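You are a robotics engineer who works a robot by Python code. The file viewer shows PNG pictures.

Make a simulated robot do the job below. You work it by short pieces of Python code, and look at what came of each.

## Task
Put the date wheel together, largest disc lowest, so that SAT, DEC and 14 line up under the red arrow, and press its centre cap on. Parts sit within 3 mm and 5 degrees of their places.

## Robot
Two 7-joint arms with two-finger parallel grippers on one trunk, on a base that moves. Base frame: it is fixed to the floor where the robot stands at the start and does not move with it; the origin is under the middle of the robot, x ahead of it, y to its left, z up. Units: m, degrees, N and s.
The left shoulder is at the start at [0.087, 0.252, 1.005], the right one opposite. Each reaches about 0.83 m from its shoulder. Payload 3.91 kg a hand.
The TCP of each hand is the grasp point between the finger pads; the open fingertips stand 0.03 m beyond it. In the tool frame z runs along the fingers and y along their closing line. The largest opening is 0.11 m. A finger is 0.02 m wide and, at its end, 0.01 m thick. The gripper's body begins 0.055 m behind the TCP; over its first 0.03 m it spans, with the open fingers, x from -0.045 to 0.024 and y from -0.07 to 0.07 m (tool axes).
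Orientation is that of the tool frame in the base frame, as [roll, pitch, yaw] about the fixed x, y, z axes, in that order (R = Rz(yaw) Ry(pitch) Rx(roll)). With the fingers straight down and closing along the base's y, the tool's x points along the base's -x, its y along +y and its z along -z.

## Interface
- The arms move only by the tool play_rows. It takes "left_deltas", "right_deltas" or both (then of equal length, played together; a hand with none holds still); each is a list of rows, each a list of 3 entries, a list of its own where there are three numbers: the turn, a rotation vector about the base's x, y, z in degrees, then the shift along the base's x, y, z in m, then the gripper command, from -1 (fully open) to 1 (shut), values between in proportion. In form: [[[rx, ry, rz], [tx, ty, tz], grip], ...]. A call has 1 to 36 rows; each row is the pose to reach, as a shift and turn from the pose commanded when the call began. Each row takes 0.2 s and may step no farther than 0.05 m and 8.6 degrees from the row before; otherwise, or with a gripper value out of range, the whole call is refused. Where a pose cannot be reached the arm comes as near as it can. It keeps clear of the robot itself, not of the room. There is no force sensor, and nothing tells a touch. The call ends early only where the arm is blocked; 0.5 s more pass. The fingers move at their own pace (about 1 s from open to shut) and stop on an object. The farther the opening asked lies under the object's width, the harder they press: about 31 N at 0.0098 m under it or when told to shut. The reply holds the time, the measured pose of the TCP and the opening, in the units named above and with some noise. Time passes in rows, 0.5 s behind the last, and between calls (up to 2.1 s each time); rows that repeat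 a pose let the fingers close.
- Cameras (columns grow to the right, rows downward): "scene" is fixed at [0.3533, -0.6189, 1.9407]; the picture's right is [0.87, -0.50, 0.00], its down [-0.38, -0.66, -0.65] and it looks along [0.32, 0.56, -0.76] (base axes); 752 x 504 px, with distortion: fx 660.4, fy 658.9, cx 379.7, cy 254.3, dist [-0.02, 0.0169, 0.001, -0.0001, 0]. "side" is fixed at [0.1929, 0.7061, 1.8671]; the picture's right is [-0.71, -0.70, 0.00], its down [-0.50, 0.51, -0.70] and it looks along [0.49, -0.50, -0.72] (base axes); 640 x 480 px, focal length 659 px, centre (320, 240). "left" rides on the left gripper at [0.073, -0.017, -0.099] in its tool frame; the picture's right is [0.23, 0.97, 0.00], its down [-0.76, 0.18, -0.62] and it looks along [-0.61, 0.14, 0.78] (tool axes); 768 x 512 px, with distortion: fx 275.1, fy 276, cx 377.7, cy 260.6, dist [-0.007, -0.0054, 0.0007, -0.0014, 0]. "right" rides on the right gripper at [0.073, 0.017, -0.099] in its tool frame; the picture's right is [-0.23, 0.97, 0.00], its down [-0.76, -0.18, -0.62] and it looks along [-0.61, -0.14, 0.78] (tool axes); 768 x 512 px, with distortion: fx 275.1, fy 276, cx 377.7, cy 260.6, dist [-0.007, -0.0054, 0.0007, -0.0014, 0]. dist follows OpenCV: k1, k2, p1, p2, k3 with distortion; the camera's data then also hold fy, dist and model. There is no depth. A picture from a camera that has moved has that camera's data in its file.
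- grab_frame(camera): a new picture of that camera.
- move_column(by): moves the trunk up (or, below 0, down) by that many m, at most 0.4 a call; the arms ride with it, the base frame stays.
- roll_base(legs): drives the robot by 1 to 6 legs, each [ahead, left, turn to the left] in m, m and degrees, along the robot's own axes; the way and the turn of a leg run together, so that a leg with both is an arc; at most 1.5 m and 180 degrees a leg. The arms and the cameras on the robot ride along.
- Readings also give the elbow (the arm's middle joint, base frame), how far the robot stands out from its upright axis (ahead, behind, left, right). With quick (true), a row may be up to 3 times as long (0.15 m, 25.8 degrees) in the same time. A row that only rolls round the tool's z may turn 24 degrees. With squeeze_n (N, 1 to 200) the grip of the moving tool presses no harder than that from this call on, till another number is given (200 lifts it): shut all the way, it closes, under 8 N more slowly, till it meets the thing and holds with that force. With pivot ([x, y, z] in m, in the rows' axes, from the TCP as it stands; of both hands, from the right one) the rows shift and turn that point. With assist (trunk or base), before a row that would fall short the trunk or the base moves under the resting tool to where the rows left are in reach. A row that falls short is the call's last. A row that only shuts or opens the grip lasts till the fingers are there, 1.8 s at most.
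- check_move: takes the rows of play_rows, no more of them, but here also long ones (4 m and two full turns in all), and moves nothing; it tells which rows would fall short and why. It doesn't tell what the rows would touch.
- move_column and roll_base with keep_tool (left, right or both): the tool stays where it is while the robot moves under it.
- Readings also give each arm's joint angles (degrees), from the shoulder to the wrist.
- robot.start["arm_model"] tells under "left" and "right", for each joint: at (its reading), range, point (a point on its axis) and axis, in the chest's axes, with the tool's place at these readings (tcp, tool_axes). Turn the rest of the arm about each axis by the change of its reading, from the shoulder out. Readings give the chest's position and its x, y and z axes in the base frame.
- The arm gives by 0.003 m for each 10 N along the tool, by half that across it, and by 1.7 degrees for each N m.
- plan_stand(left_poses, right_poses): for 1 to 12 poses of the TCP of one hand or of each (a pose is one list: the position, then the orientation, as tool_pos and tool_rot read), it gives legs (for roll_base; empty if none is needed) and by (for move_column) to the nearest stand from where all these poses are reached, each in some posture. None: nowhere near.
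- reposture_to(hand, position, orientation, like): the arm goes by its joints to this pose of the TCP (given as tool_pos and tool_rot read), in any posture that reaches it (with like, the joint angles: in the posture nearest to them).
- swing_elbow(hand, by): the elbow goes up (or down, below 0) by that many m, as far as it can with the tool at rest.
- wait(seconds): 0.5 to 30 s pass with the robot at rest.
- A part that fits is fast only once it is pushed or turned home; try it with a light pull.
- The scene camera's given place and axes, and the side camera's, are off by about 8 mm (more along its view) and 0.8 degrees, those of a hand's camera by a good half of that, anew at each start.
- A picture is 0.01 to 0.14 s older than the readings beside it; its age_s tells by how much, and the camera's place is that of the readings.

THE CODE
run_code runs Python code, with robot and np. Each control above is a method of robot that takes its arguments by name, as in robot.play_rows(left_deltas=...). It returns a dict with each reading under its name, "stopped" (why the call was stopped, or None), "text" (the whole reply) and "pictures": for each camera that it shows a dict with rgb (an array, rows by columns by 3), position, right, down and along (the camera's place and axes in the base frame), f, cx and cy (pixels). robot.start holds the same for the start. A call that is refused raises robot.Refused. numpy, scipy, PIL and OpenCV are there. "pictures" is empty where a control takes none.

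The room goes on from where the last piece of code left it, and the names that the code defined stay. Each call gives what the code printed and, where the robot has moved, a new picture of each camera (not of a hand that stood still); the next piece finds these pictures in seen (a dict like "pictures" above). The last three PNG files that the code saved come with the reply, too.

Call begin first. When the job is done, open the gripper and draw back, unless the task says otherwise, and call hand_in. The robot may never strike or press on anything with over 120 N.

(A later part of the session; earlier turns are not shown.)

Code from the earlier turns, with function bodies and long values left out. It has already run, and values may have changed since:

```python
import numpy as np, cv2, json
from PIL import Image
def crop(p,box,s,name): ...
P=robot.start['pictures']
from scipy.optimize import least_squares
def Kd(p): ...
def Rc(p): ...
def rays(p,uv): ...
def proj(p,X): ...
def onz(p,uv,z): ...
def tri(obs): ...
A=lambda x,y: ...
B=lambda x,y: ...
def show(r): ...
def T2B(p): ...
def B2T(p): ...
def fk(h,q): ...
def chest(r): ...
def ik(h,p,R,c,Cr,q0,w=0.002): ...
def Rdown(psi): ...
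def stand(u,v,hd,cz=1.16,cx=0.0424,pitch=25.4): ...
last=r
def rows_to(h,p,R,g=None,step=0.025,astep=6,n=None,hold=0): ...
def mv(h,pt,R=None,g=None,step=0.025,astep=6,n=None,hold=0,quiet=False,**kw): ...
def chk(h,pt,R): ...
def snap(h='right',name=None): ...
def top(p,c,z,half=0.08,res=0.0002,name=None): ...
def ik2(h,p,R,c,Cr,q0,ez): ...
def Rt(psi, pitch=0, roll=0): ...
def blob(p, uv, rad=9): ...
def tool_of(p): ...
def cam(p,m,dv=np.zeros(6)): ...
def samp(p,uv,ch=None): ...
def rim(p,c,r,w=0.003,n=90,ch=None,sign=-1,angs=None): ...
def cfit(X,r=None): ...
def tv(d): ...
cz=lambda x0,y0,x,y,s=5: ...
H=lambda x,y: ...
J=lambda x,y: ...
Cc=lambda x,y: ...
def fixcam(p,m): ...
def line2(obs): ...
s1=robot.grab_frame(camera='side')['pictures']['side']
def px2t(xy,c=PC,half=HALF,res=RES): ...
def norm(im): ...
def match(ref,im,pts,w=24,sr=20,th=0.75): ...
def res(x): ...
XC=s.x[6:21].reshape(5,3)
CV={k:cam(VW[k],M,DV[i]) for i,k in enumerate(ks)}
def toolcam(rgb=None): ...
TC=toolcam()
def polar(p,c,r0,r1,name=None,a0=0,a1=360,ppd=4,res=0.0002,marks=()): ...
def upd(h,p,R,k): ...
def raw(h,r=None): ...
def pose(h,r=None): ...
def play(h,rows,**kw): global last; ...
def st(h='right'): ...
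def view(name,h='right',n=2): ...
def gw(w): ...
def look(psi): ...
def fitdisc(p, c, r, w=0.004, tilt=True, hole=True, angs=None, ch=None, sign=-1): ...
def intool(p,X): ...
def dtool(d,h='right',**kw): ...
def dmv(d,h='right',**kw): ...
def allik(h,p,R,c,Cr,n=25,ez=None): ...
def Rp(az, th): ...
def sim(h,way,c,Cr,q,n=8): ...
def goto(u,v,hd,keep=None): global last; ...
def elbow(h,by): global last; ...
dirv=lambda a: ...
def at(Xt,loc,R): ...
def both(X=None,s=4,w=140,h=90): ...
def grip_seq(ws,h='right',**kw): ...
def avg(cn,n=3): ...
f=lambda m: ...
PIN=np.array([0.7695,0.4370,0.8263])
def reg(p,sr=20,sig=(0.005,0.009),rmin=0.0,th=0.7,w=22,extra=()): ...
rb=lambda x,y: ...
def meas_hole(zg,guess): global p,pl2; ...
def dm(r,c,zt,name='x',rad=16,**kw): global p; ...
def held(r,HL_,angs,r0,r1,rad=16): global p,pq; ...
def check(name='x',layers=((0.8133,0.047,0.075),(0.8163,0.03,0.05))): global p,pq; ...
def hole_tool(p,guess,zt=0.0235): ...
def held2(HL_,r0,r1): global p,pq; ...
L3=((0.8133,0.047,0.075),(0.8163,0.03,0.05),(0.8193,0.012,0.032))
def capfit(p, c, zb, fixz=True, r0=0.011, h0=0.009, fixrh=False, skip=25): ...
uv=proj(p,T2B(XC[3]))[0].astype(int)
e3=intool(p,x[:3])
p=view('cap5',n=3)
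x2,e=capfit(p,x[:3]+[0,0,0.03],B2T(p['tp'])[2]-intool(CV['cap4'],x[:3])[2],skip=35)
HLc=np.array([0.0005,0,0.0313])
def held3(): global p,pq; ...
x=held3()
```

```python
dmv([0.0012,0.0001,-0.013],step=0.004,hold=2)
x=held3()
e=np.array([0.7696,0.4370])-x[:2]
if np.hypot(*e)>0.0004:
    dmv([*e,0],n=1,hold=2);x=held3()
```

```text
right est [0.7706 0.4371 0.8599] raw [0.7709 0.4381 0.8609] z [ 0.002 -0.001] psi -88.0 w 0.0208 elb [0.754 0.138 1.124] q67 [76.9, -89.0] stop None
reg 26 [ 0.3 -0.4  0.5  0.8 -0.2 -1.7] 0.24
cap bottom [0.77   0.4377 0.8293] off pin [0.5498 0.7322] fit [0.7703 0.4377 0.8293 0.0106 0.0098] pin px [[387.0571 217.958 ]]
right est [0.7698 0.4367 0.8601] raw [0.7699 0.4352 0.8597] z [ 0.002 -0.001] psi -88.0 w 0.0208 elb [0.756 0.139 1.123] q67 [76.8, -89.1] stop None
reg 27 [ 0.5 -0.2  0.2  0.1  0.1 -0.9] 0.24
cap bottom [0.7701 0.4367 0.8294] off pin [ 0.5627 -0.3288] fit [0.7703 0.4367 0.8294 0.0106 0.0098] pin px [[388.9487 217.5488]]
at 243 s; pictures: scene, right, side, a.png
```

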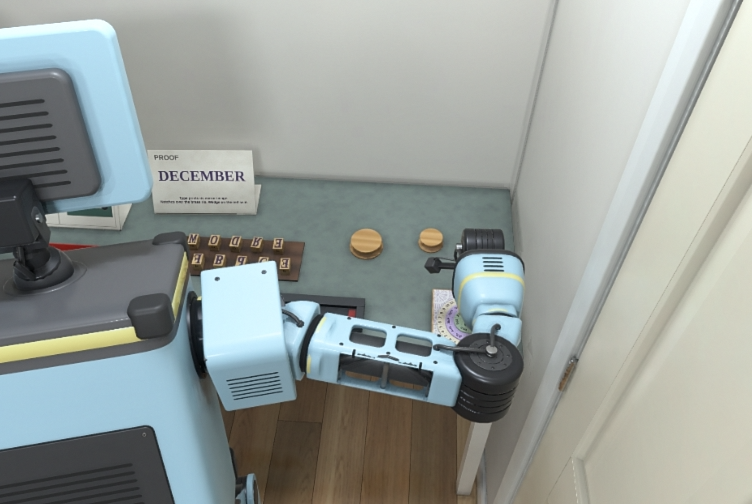

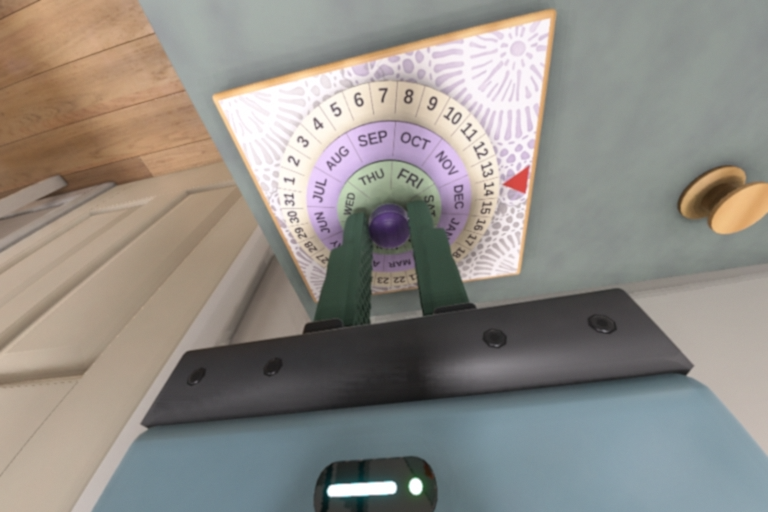

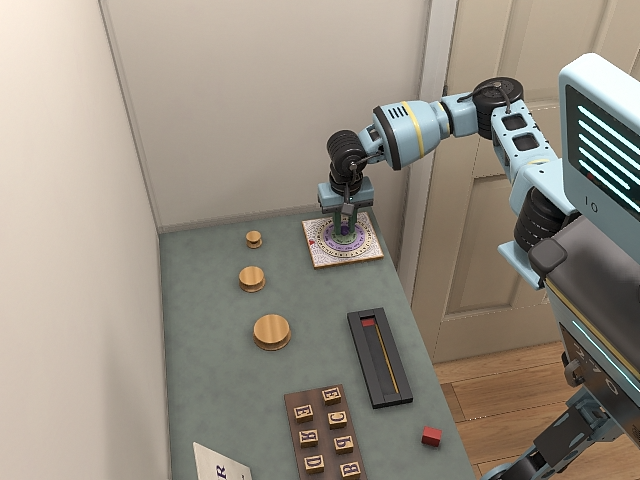

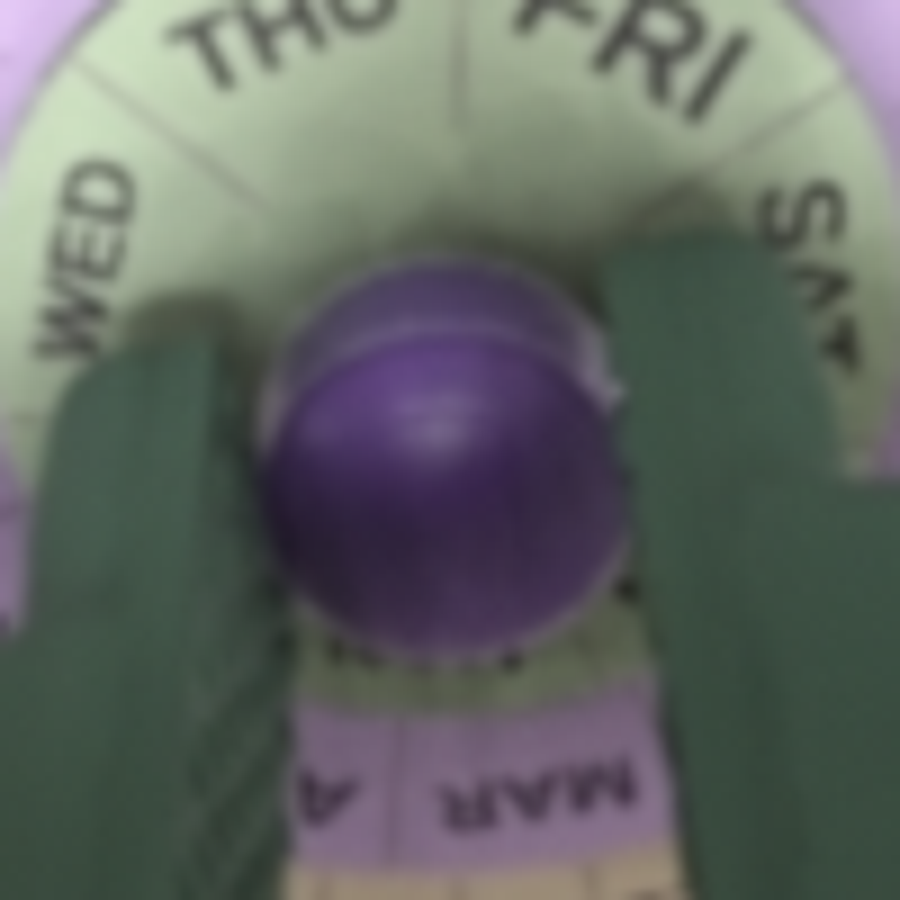

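```python
zc=x[2]
for d in [(-0.0005,0.0001,-0.0035),(0,0,-0.003),(0,0,-0.003)]:
    dmv(d,n=3,hold=2,quiet=True);zc+=d[2];x=held3();print('asked',round(zc,4),'lag mm',round((x[2]-zc)*1000,1),last['right_grip_width'])
    if x[2]-zc>0.002: break
```

```text
reg 26 [ 0.2  0.3  0.8  0.5 -0.4 -1.1] 0.18
cap bottom [0.769  0.437  0.8264] off pin [-0.4965  0.0353] fit [0.7692 0.4373 0.8264 0.0106 0.0098] pin px [[388.7524 222.1215]]
asked 0.8259 lag mm 0.5 0.0208
reg 26 [-0.3 -1.   0.4  0.4 -0.6 -1. ] 0.3
cap bottom [0.7688 0.4367 0.8228] off pin [-0.6631 -0.3027] fit [0.769  0.4366 0.8228 0.0106 0.0098] pin px [[389.597  225.7958]]
asked 0.8229 lag mm -0.1 0.0208
reg 26 [ 0.1 -0.4  1.5  0.9 -0.7 -1. ] 0.22
cap bottom [0.769  0.4368 0.8213] off pin [-0.5344 -0.2307] fit [0.7691 0.4368 0.8213 0.0106 0.0098] pin px [[389.4966 227.0813]]
asked 0.8199 lag mm 1.4 0.0208
at 246 s; pictures: scene, right, side, a.png
```

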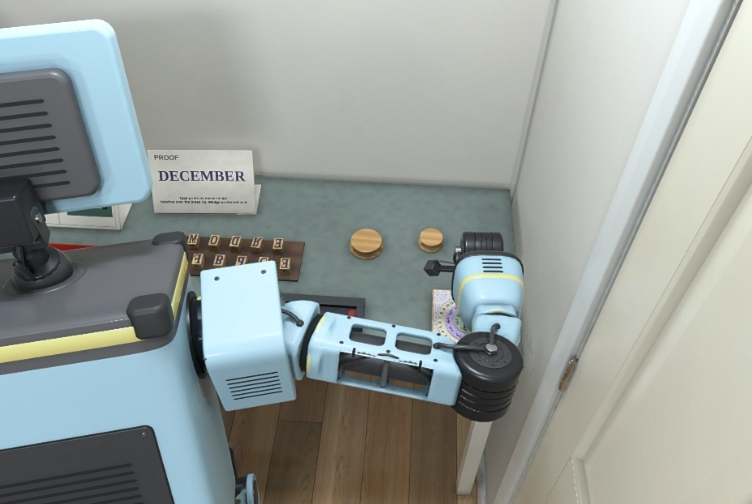

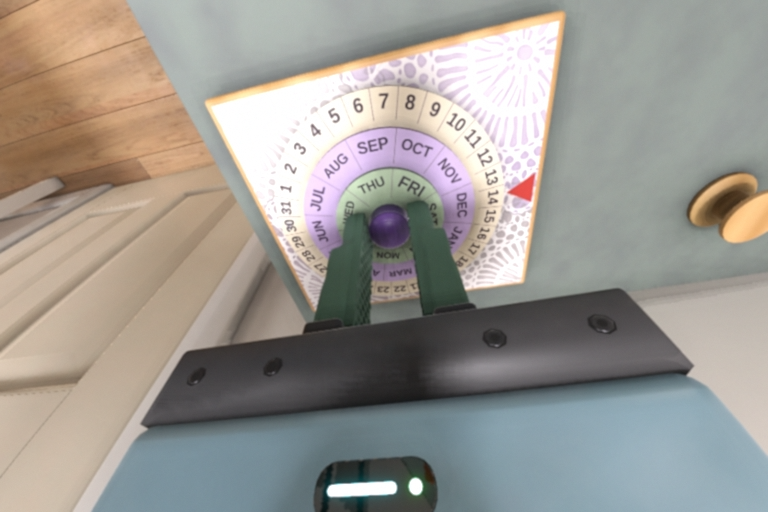

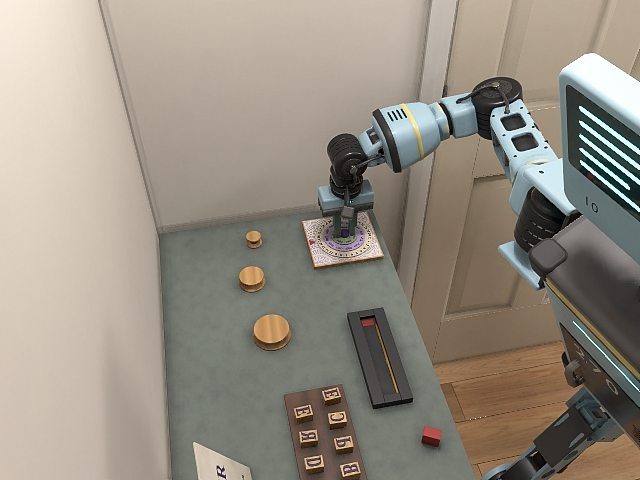

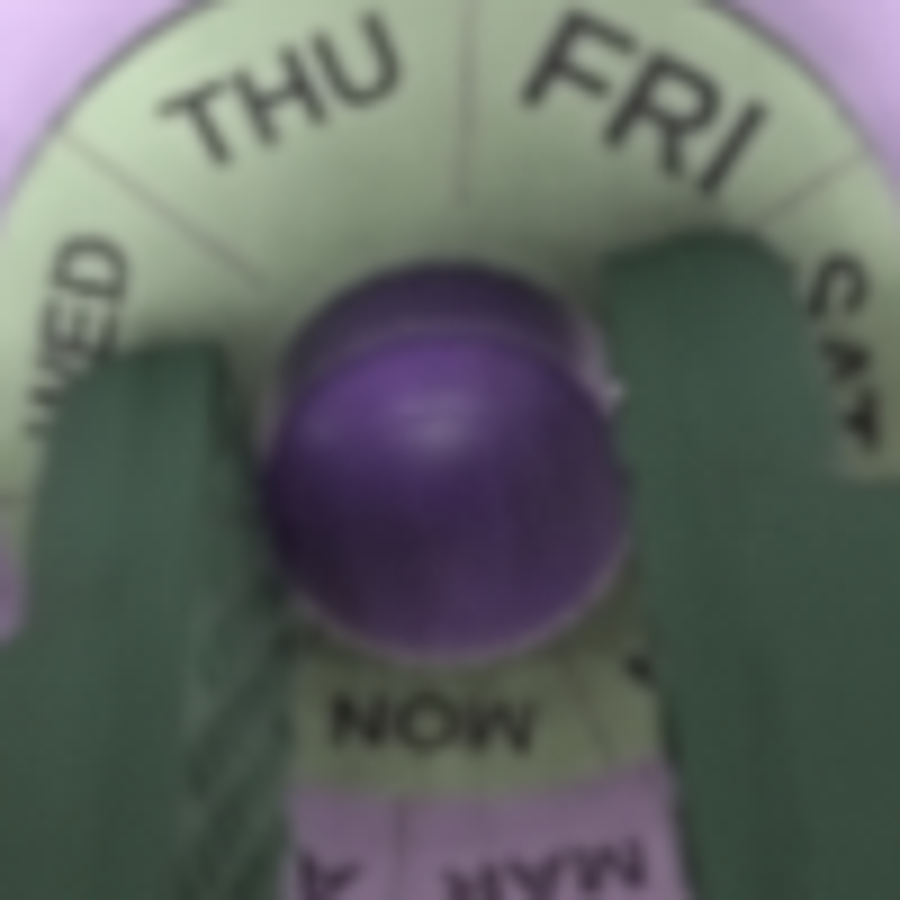

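```python
for d in [(0.0002,0.0001,-0.002),(0,0,-0.002),(0,0,-0.002)]:
    dmv(d,n=2,hold=2,quiet=True);zc+=d[2];x=held3();print('asked',round(zc,4),'lag mm',round((x[2]-zc)*1000,1),last['right_grip_width'],B2T(raw('right')[0]))
    if x[2]-zc>0.006 or last['stopped']: break
```

```text
reg 26 [ 0.  -0.2  2.   0.4  0.  -1. ] 0.21
cap bottom [0.769  0.4369 0.8212] off pin [-0.472  -0.1254] fit [0.7692 0.4369 0.8212 0.0106 0.0098] pin px [[389.2812 227.0672]]
asked 0.8179 lag mm 3.3 0.0208 [0.7707 0.4363 0.8524]
reg 26 [ 0.1 -0.   2.3  0.4 -0.2 -0.6] 0.25
cap bottom [0.769  0.4369 0.8212] off pin [-0.4924 -0.1023] fit [0.7692 0.437  0.8212 0.0106 0.0098] pin px [[389.245  227.1076]]
asked 0.8159 lag mm 5.3 0.0208 [0.7707 0.4363 0.8524]
reg 26 [ 0.2 -0.   2.3  0.9 -0.8  0.1] 0.27
cap bottom [0.769  0.4369 0.821 ] off pin [-0.5205 -0.0789] fit [0.7693 0.437  0.821  0.0106 0.0098] pin px [[389.2407 227.4159]]
asked 0.8139 lag mm 7.1 0.0208 [0.7707 0.4363 0.8521]
at 249 s; pictures: scene, side, a.png
```

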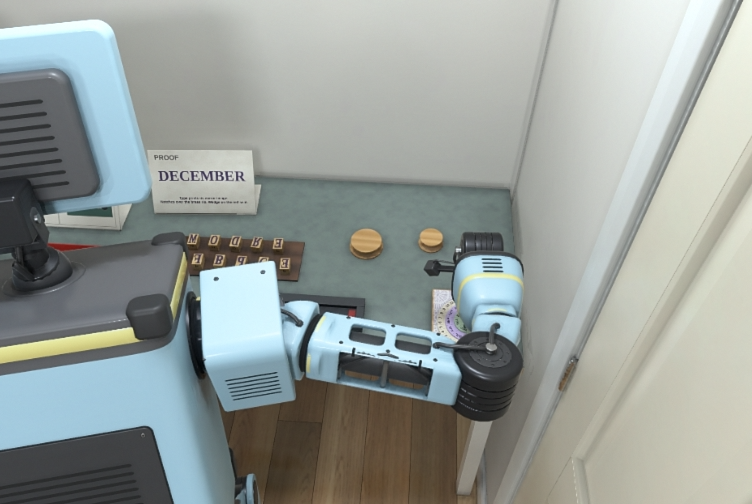

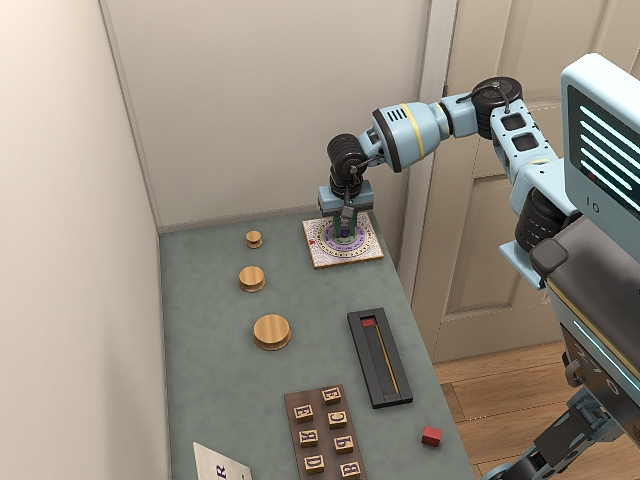

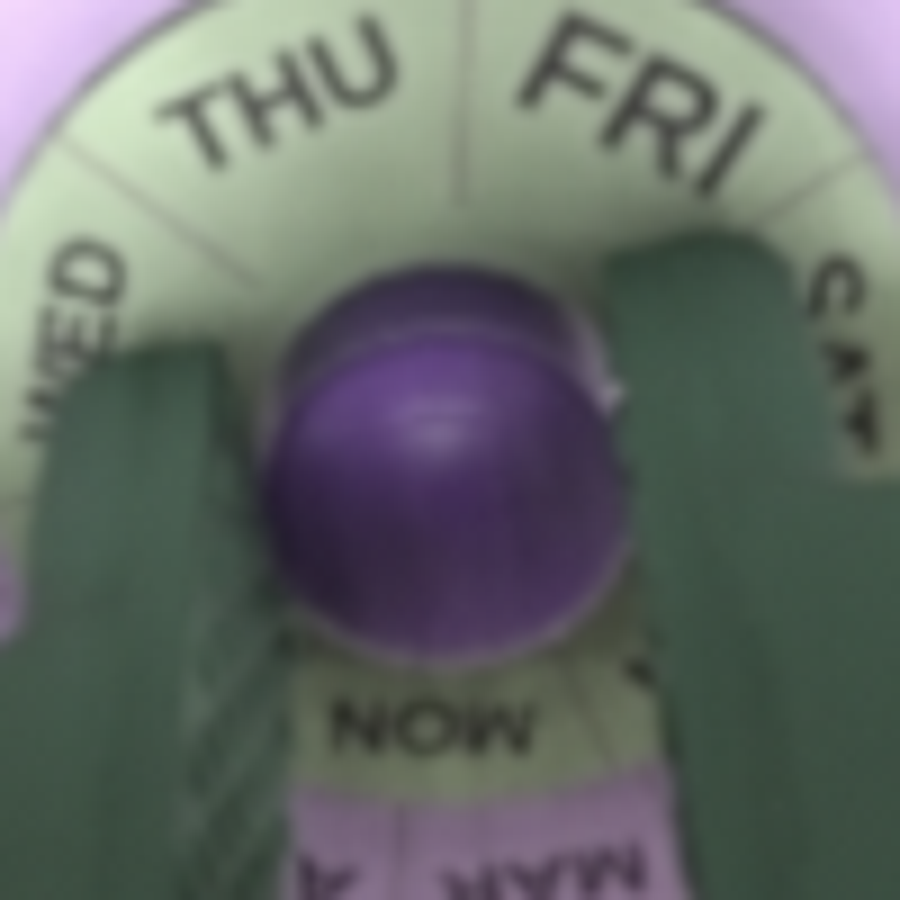

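```python
for d in [0.0072,0.0012,0.0012]:
    dmv([0,0,d],n=3,hold=2,quiet=True);zc+=d;x=held3();print('asked',round(zc,4),'lag mm',round((x[2]-zc)*1000,1),last['right_grip_width'],B2T(raw('right')[0]))
```

```text
reg 26 [-0.6  0.4 -1.   2.4 -2.1  0.3] 0.22
cap bottom [0.7686 0.4373 0.8223] off pin [-0.9346  0.2883] fit [0.769  0.4372 0.8223 0.0106 0.0098] pin px [[388.6211 226.8668]]
asked 0.8211 lag mm 1.2 0.0208 [0.7712 0.4358 0.8549]
reg 26 [-0.9  1.2 -0.8  0.6 -1.3  0.2] 0.25
cap bottom [0.7685 0.4373 0.8222] off pin [-0.9569  0.257 ] fit [0.7689 0.4372 0.8222 0.0106 0.0098] pin px [[388.6922 226.9906]]
asked 0.8223 lag mm -0.1 0.0208 [0.7709 0.4357 0.8541]
reg 26 [-0.6  1.5 -0.9  0.6 -3.5  2.2] 0.23
cap bottom [0.7685 0.4373 0.8223] off pin [-0.9645  0.3177] fit [0.7689 0.4374 0.8223 0.0106 0.0098] pin px [[388.5767 226.9552]]
asked 0.8235 lag mm -1.3 0.0208 [0.7699 0.4363 0.855 ]
at 253 s; pictures: scene, side, a.png
```

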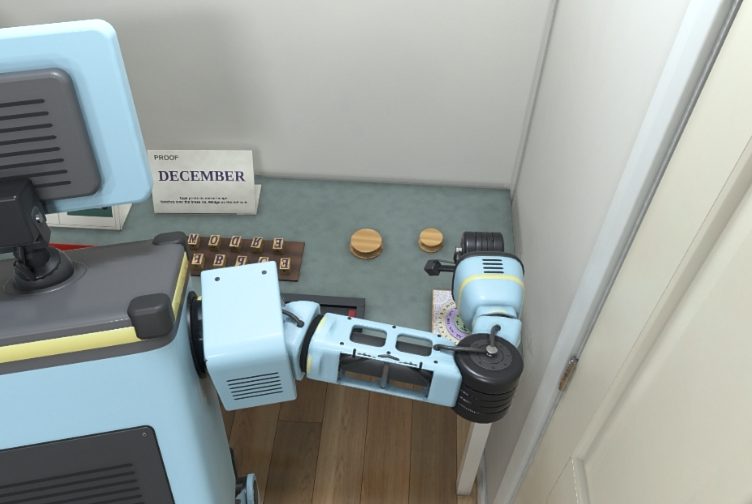

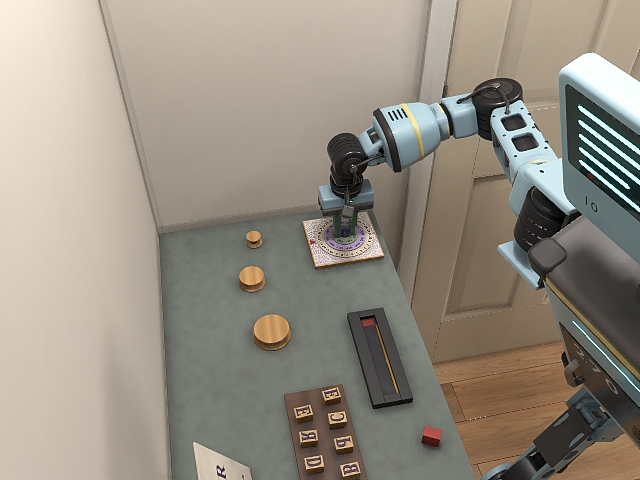

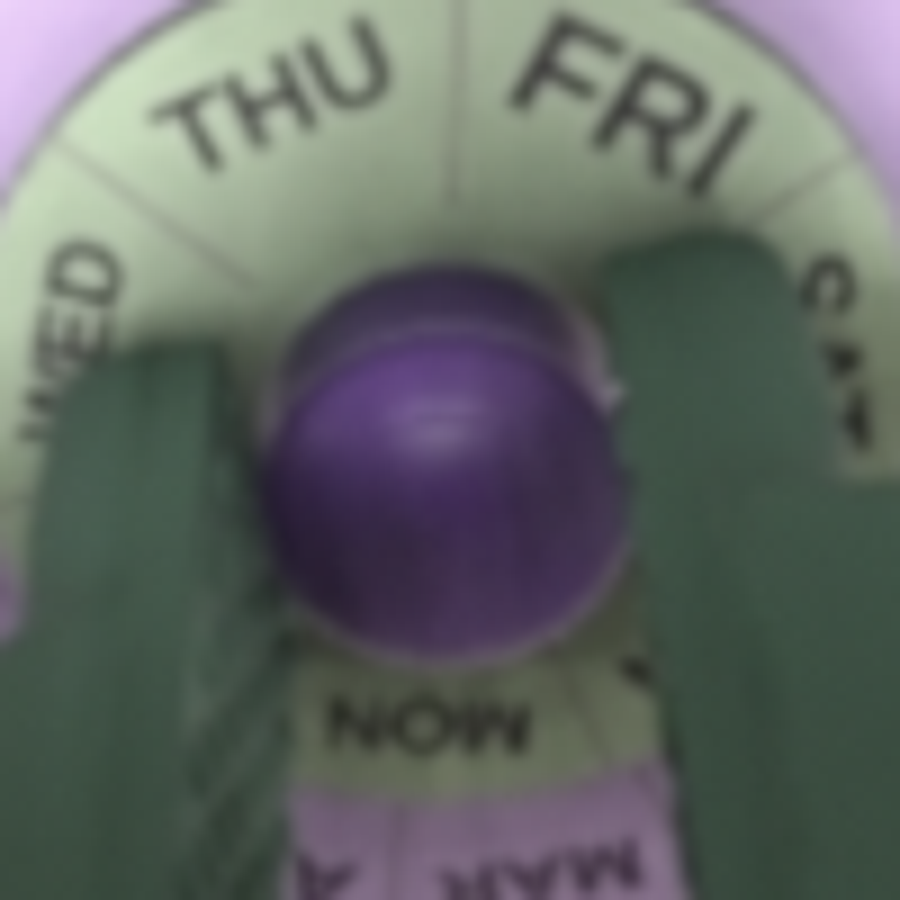

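```python
sd=avg('side',4);sc=avg('scene',4)
def shift(a,b,box):
    x0,y0,x1,y1=box;g=lambda p:p['rgb'][y0:y1,x0:x1].astype('f4').mean(2)
    W=np.eye(2,3,dtype='f4');cv2.findTransformECC(g(a),g(b),W,cv2.MOTION_TRANSLATION,(3,100,1e-6),None,3);return W[:,2].round(2)
for n,box in [('corner near',(308,258,324,274)),('corner far-left',(296,213,312,228)),('corner right',(374,250,390,266)),('tray',(342,305,360,322))]:
    print(n,shift(P['side'],sd,box) if n in('corner near','corner far-left') else shift(s1,sd,box))
crop(sd,(280,190,410,290),8,'a.png');crop(s1,(280,190,410,290),8,'b.png')
Image.fromarray(p['rgb']).save('c.png')
print(np.mean([B2T(tool_of({**robot.grab_frame(camera='right')['pictures']['right'],'tp':p['tp'],'tR':p['tR']})[0])*2-B2T(p['tp']) for i in range(8)],0))
```

```text
corner near [ 0.75 -0.09]
corner far-left [ 0.35 -0.01]
corner right [ 0.44 -0.35]
tray [-0.02  0.01]
[0.7708 0.4369 0.8536]
at 253 s; pictures: a.png, b.png, c.png
```

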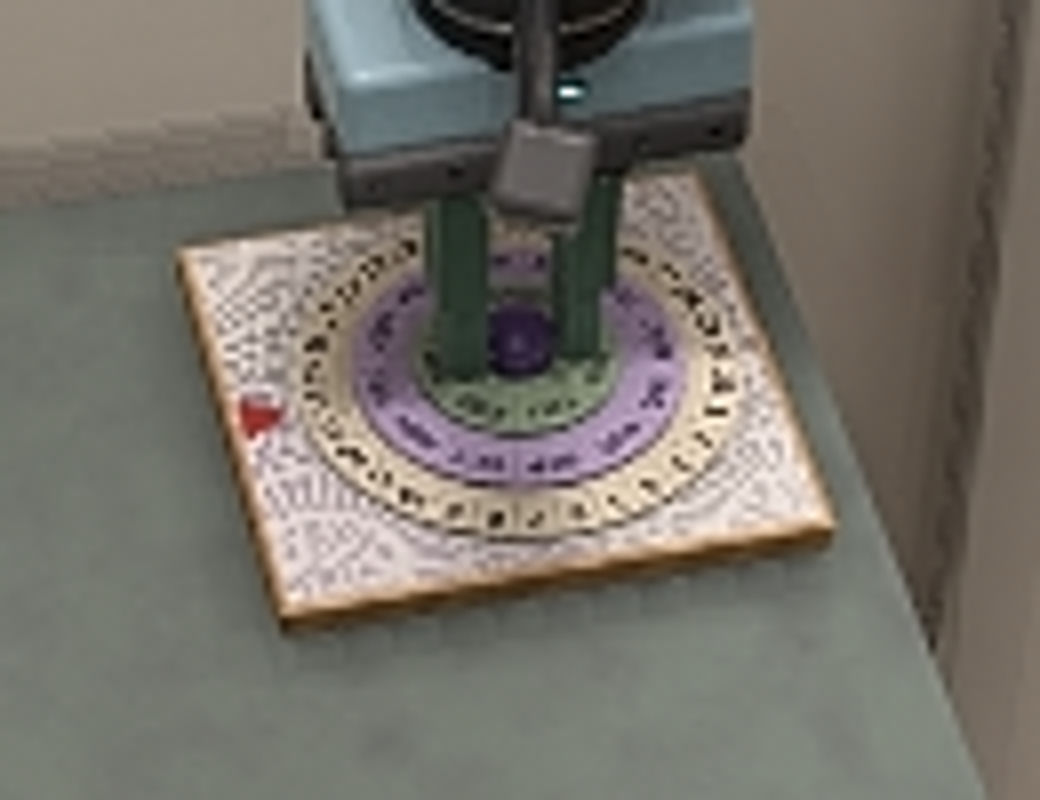

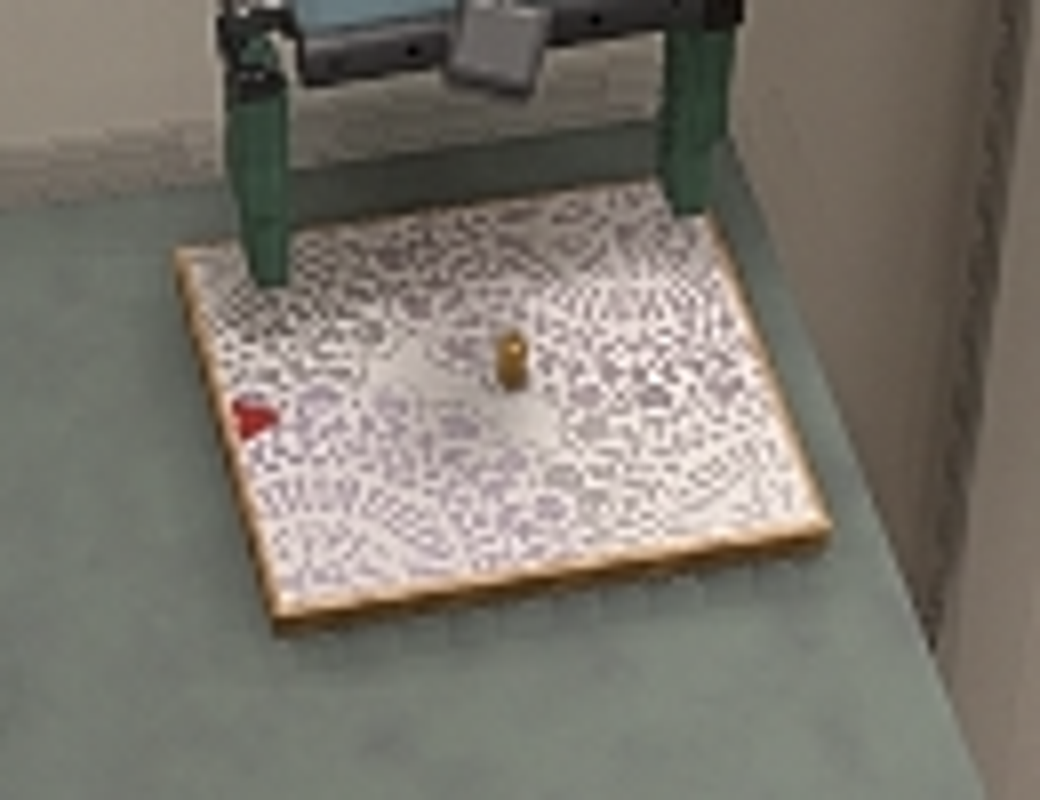

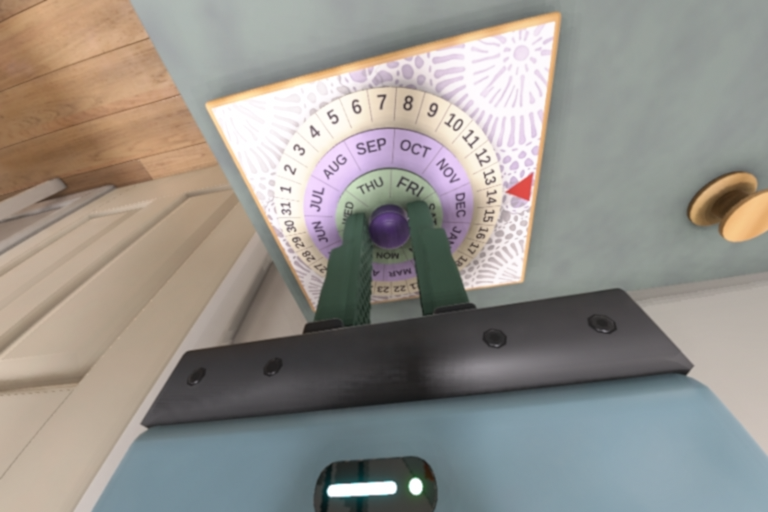

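```python
pA=p
dmv([0,0,0.003],n=4,hold=2,quiet=True);zc+=0.003;x=held3();print('asked',round(zc,4),'lag mm',round((x[2]-zc)*1000,1),B2T(raw('right')[0]))
for n,box in [('spool',(680,165,768,250)),('plate corner',(480,8,575,90)),('plate corner2',(200,80,270,140)),('cap',(372,205,408,250))]: print(n,shift(pA,p,box))
sd2=avg('side',4)
for n,box in [('corner near',(308,258,324,274)),('corner far-left',(296,213,312,228)),('corner right',(374,250,390,266))]: print(n,shift(sd,sd2,box))
```

```text
reg 26 [-1.   0.4 -3.4 -0.2 -0.8  3.7] 0.21
cap bottom [0.7685 0.4373 0.8222] off pin [-0.9538  0.2919] fit [0.769  0.4375 0.8222 0.0106 0.0098] pin px [[388.6407 226.9949]]
asked 0.8265 lag mm -4.3 [0.7707 0.4364 0.8584]
spool [-6.26 -2.98]
plate corner [0.05 0.04]
plate corner2 [-0.18 -0.2 ]
cap [-0.21 -0.07]
corner near [-0.69 -0.86]
corner far-left [-0.62 -1.01]
corner right [-0.48 -0.81]
at 254 s; pictures: scene, right, side, a.png
```

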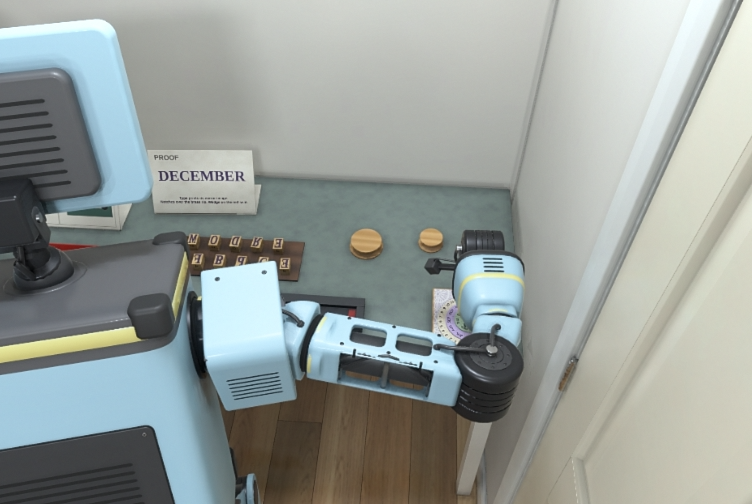

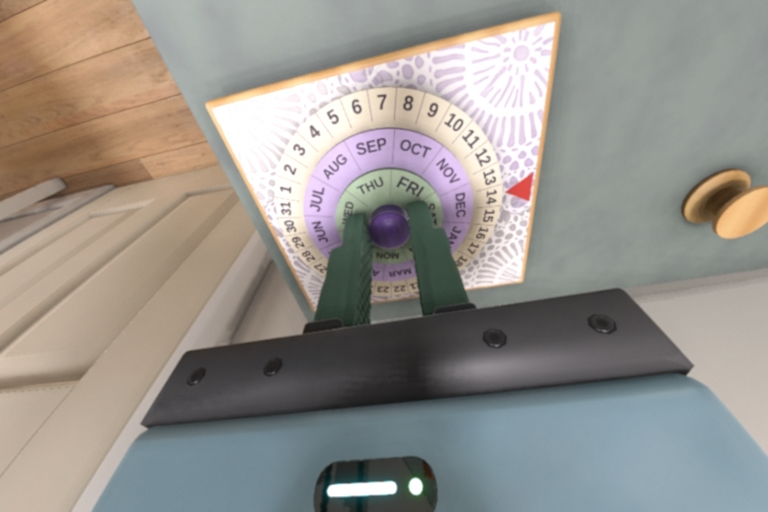

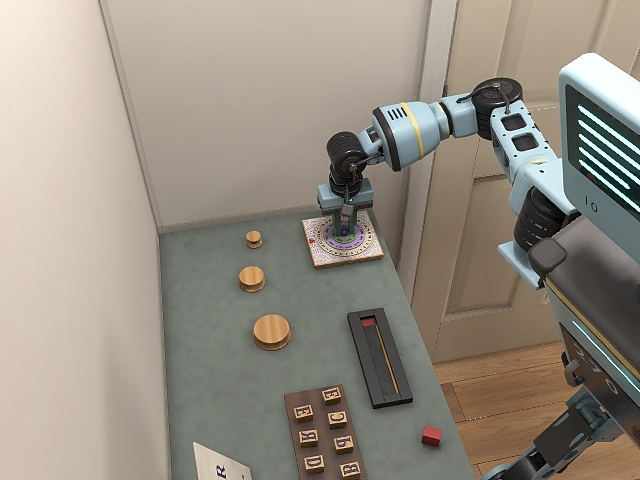

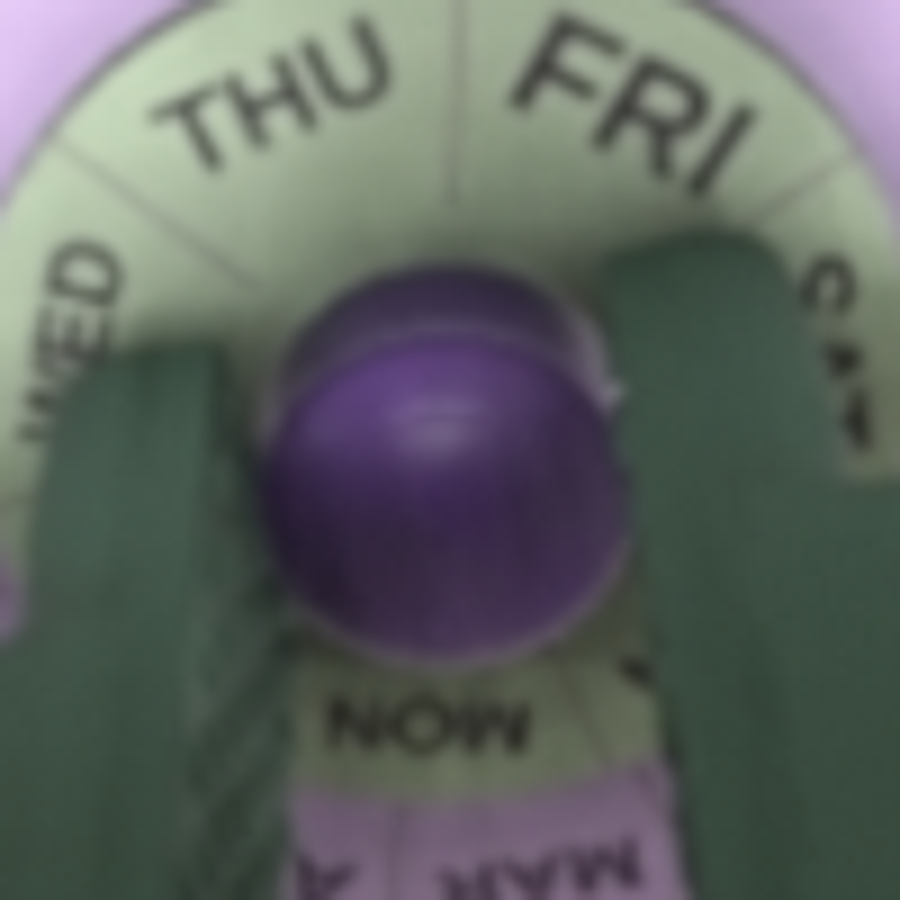

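```python
dmv([0,0,-0.0055],n=6,hold=2);zc-=0.0055;x=held3();print('asked',round(zc,4),'lag mm',round((x[2]-zc)*1000,1))
grip_seq([0.018,0.022,0.026,0.03,0.034,0.034])
dmv([0,0,0.03],step=0.006,g=gw(0.034))
dmv([0,0,0.005],g=gw(0.09),hold=5)
check('fin1',layers=L3);Q={'top':pq}
c,Cr=chest(last);q=np.array(last['right_joint angles'])
sim('right',[([0.77,0.437,0.89],Rt(-88)),([0.76,0.437,0.89],Rt(-88,25)),([0.755,0.437,0.872],Rt(-88,48))],c,Cr,q);
```

```text
right est [0.7703 0.4374 0.8521] raw [0.7705 0.4372 0.8541] z [-0.004  0.001] psi -88.1 w 0.0208 elb [0.755 0.138 1.119] q67 [75.4, -89.0] stop None
reg 20 [-1.   0.5  0.9  0.7 -0.6  3.3] 0.33
cap bottom [0.7685 0.4373 0.8221] off pin [-0.9597  0.2636] fit [0.7688 0.4371 0.8221 0.0106 0.0098] pin px [[388.7083 227.0606]]
asked 0.821 lag mm 1.1
right est [0.7702 0.4369 0.8526] raw [0.77   0.4357 0.8528] z [-0.002  0.002] psi -88.1 w 0.0342 elb [0.755 0.138 1.119] q67 [75.3, -89.0] stop None
right est [0.77   0.4369 0.8825] raw [0.7693 0.4368 0.8821] z [-0.002  0.002] psi -88.0 w 0.0342 elb [0.755 0.133 1.124] q67 [80.6, -89.3] stop None
right est [0.7699 0.4368 0.8877] raw [0.7695 0.4365 0.8883] z [-0.002  0.002] psi -88.0 w 0.0897 elb [0.755 0.133 1.124] q67 [81.5, -89.3] stop None
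reg 22 [-0.2  1.4  0.5  0.4 -1.3  2.4] 0.2
   [0.77 0.44 0.89] [ 120.  120. -102.  107.  -94.   82.  -89.] err 0.0 elb [0.75 0.13 1.13] umax 0.75
   [0.76 0.44 0.89] [ 114.  117. -104.  122. -121.   85.  -67.] err 0.0 elb [0.76 0.15 1.14] umax 0.76
   [0.76 0.44 0.87] [ 108.  107. -113.  127. -145.   96.  -47.] err 0.0 elb [0.76 0.2  1.14] umax 0.76
at 260 s; pictures: scene, right, side, b.png, a.png
```

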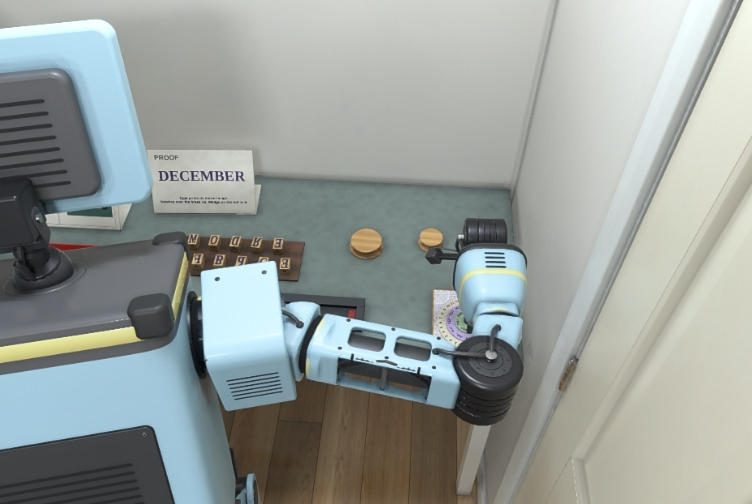

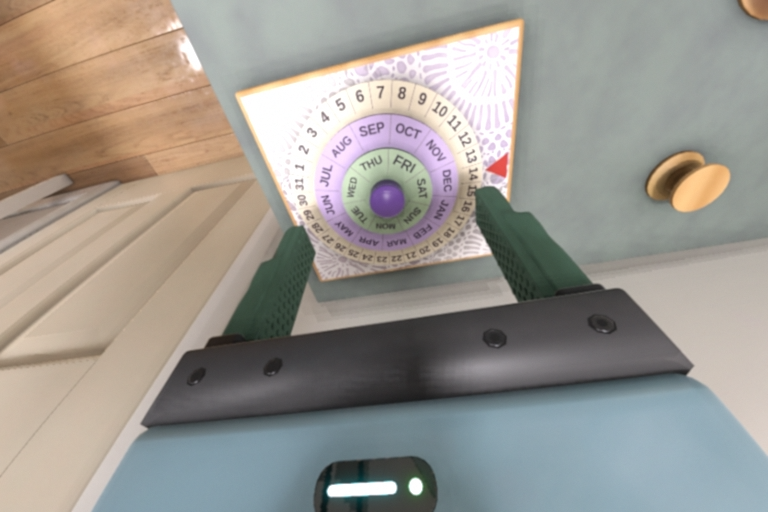

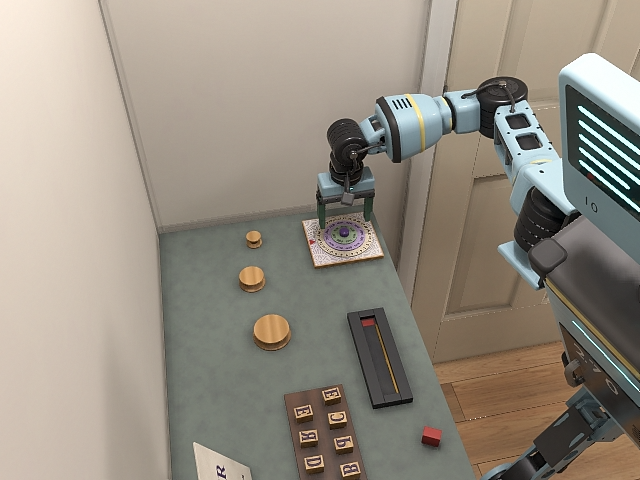

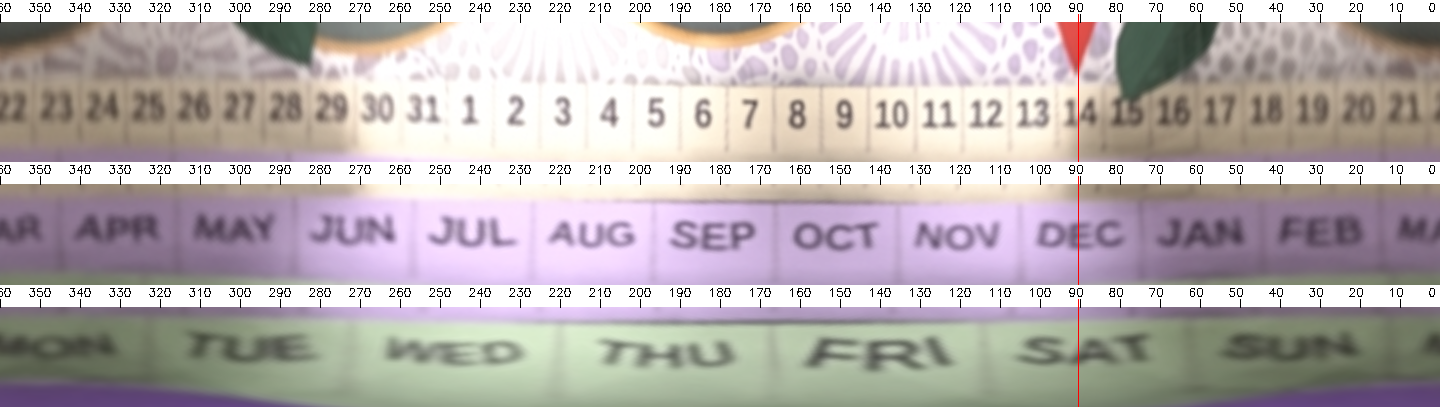

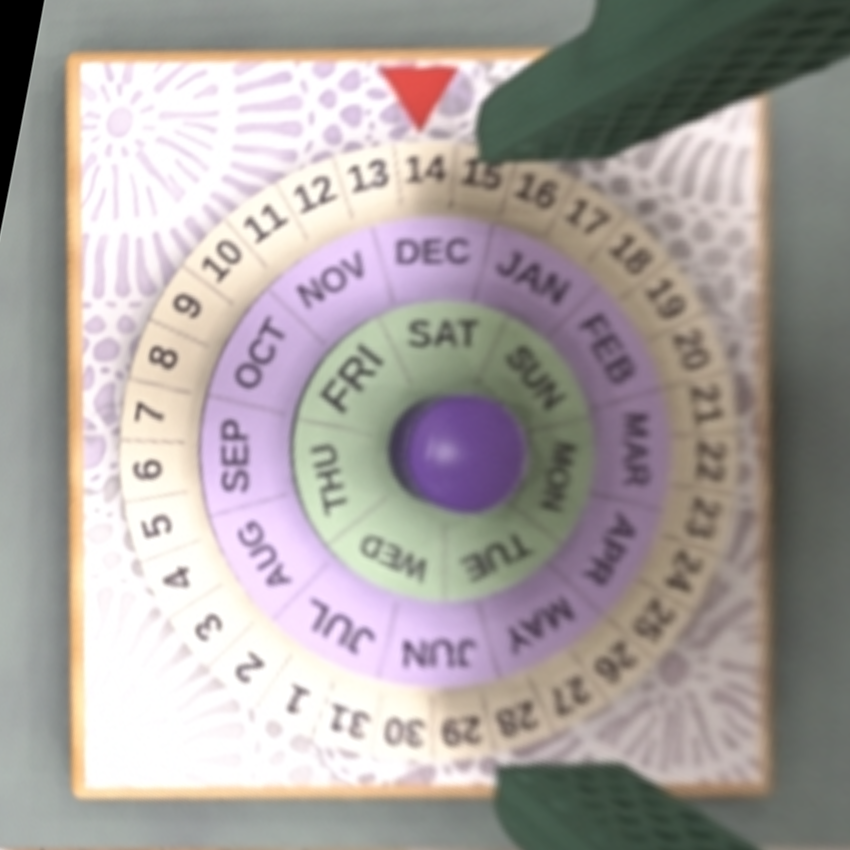

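```python
c,Cr=chest(last);q=np.array(last['right_joint angles'])
sim('right',[([0.77,0.437,0.89],Rt(-88)),([0.765,0.437,0.89],Rt(-72,28)),([0.765,0.437,0.868],Rt(-65,58))],c,Cr,q);
mv('right',[0.765,0.437,0.89],Rt(-72,28),astep=5)
chk('right',[0.765,0.437,0.868],Rt(-65,58))
if B2T(last['right_elbow'])[0]<0.79:
    mv('right',[0.765,0.437,0.868],Rt(-65,58),astep=5,hold=2)
p=view('low',n=4)
uv=proj(p,T2B([*PIN[:2],0.822]))[0].astype(int);print(uv);crop(p,(uv[0]-80,uv[1]-50,uv[0]+80,uv[1]+50),8,'a.png')
Image.open('a.png').rotate(180).save('a.png')
```

```text
[0.77 0.44 0.89] [ 120.  120. -102.  107.  -94.   82.  -89.] err 0.0 elb [0.75 0.13 1.13] umax 0.75
   [0.76 0.44 0.89] [ 114.  121. -105.  125. -128.   78.  -81.] err 0.0 elb [0.75 0.12 1.14] umax 0.75
   [0.76 0.44 0.87] [ -16.  130.  -41.  132. -163.   70.    5.] err 1.2 elb [0.64 0.4  1.27] umax 0.76
right est [0.7649 0.4372 0.8904] raw [0.7645 0.4379 0.8918] z [0.446 0.145] psi -71.9 w 0.0897 elb [0.752 0.119 1.141] q67 [78.0, -81.6] stop None
every row is in reach
right est [0.765  0.4371 0.8679] raw [0.7651 0.4375 0.8678] z [0.769 0.359] psi -65.1 w 0.0897 elb [0.667 0.377 1.274] q67 [72.1, -0.6] stop None
[368 158]
at 267 s; pictures: scene, right, side, a.png
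```

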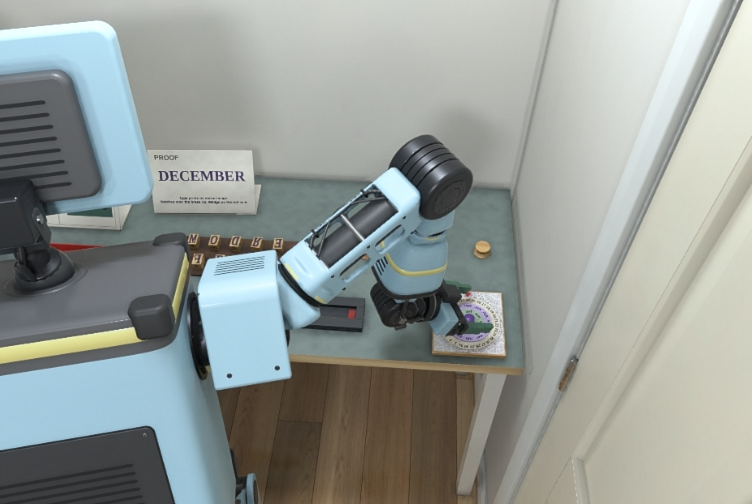

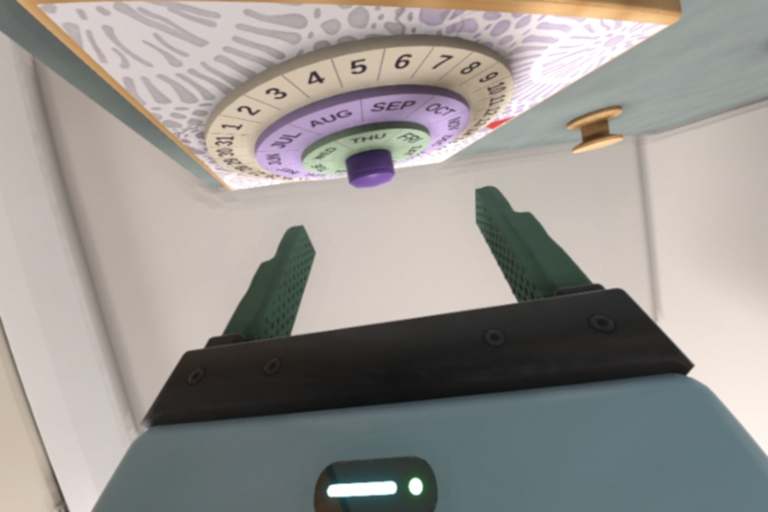

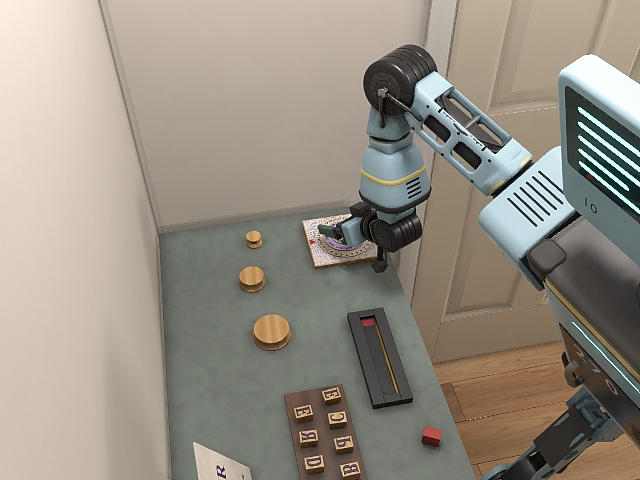

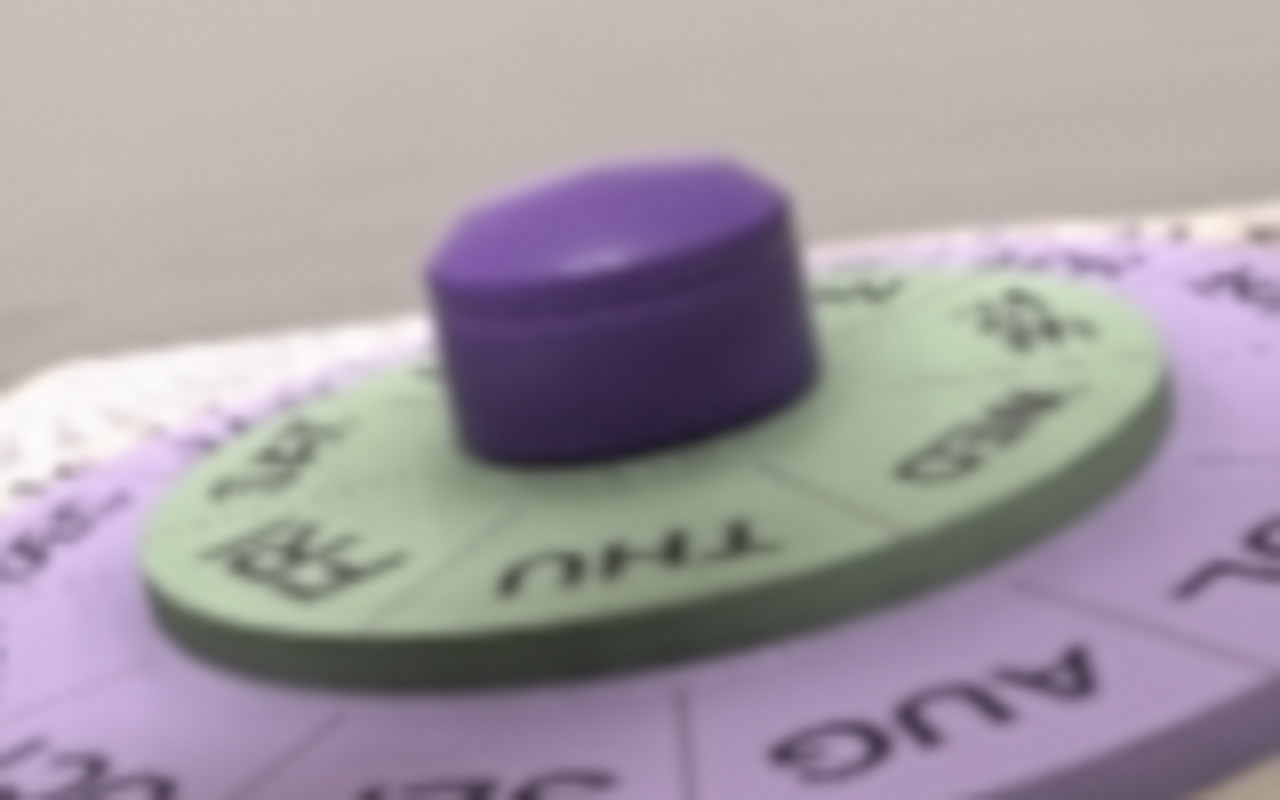

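```python
u0,v0=uv[0]-80,uv[1]-50
bk=lambda x,y:(u0+(1280-x)/8-.5,v0+(800-y)/8-.5)
pq=reg(p,sr=30,rmin=0.069,w=16,sig=(0.002,0.004),th=0.7)
dsc=[bk(*a) for a in [(143,560),(165,600),(240,630),(365,638),(500,633),(700,595),(895,535),(1050,465),(1140,400),(1165,345),(1120,290),(1000,266),(880,270),(400,378),(250,450),(170,510)]]
cb=[bk(*a) for a in [(468,447),(510,463),(570,464),(640,453),(720,430),(790,398),(816,370)]]
ct=[bk(*a) for a in [(428,275),(470,290),(550,292),(640,275),(720,246),(788,205)]]
def circ(uvs,r,c=None):
    f=lambda x:np.r_[(np.hypot(*(B2T(onz(pq,uvs,x[2]))[:,:2]-x[:2]).T)-r)/3e-4,(x[:2]-(PIN[:2] if c is None else c))/(0.01 if c is None else 2e-4)]
    z=least_squares(f,[*PIN[:2],0.82],x_scale=0.001);return z.x,z.fun.round(1)
d_,f_=circ(dsc,0.0292);print(d_,f_)
for r_ in (0.0105,0.011): print(r_,circ(cb,r_,d_[:2]),circ(ct,r_,d_[:2])[0])
```

```text
reg 22 [-2.7  1.6 -0.4 -1.5 -5.   0.7] 0.26
[0.7709 0.4365 0.8188] [ 2.4  3.3  3.3  1.5  1.4 -1.7 -3.8 -3.7 -2.  -0.5  2.9  4.5  1.2 -6.2 -4.1 -0.2  0.1 -0.1]
0.0105 (array([0.7708, 0.4371, 0.8201]), array([ 0.6,  1.1,  1.3,  0.1, -1.3, -1.4, -1.1, -0.9,  2.9])) [0.7708 0.437  0.8292]
0.011 (array([0.7708, 0.4371, 0.8203]), array([-0.6,  0.9,  1.5,  0.6, -1. , -1.7, -2.4, -0.8,  3. ])) [0.7708 0.437  0.8293]
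at 267 s; pictures: none, as the robot has not moved
```

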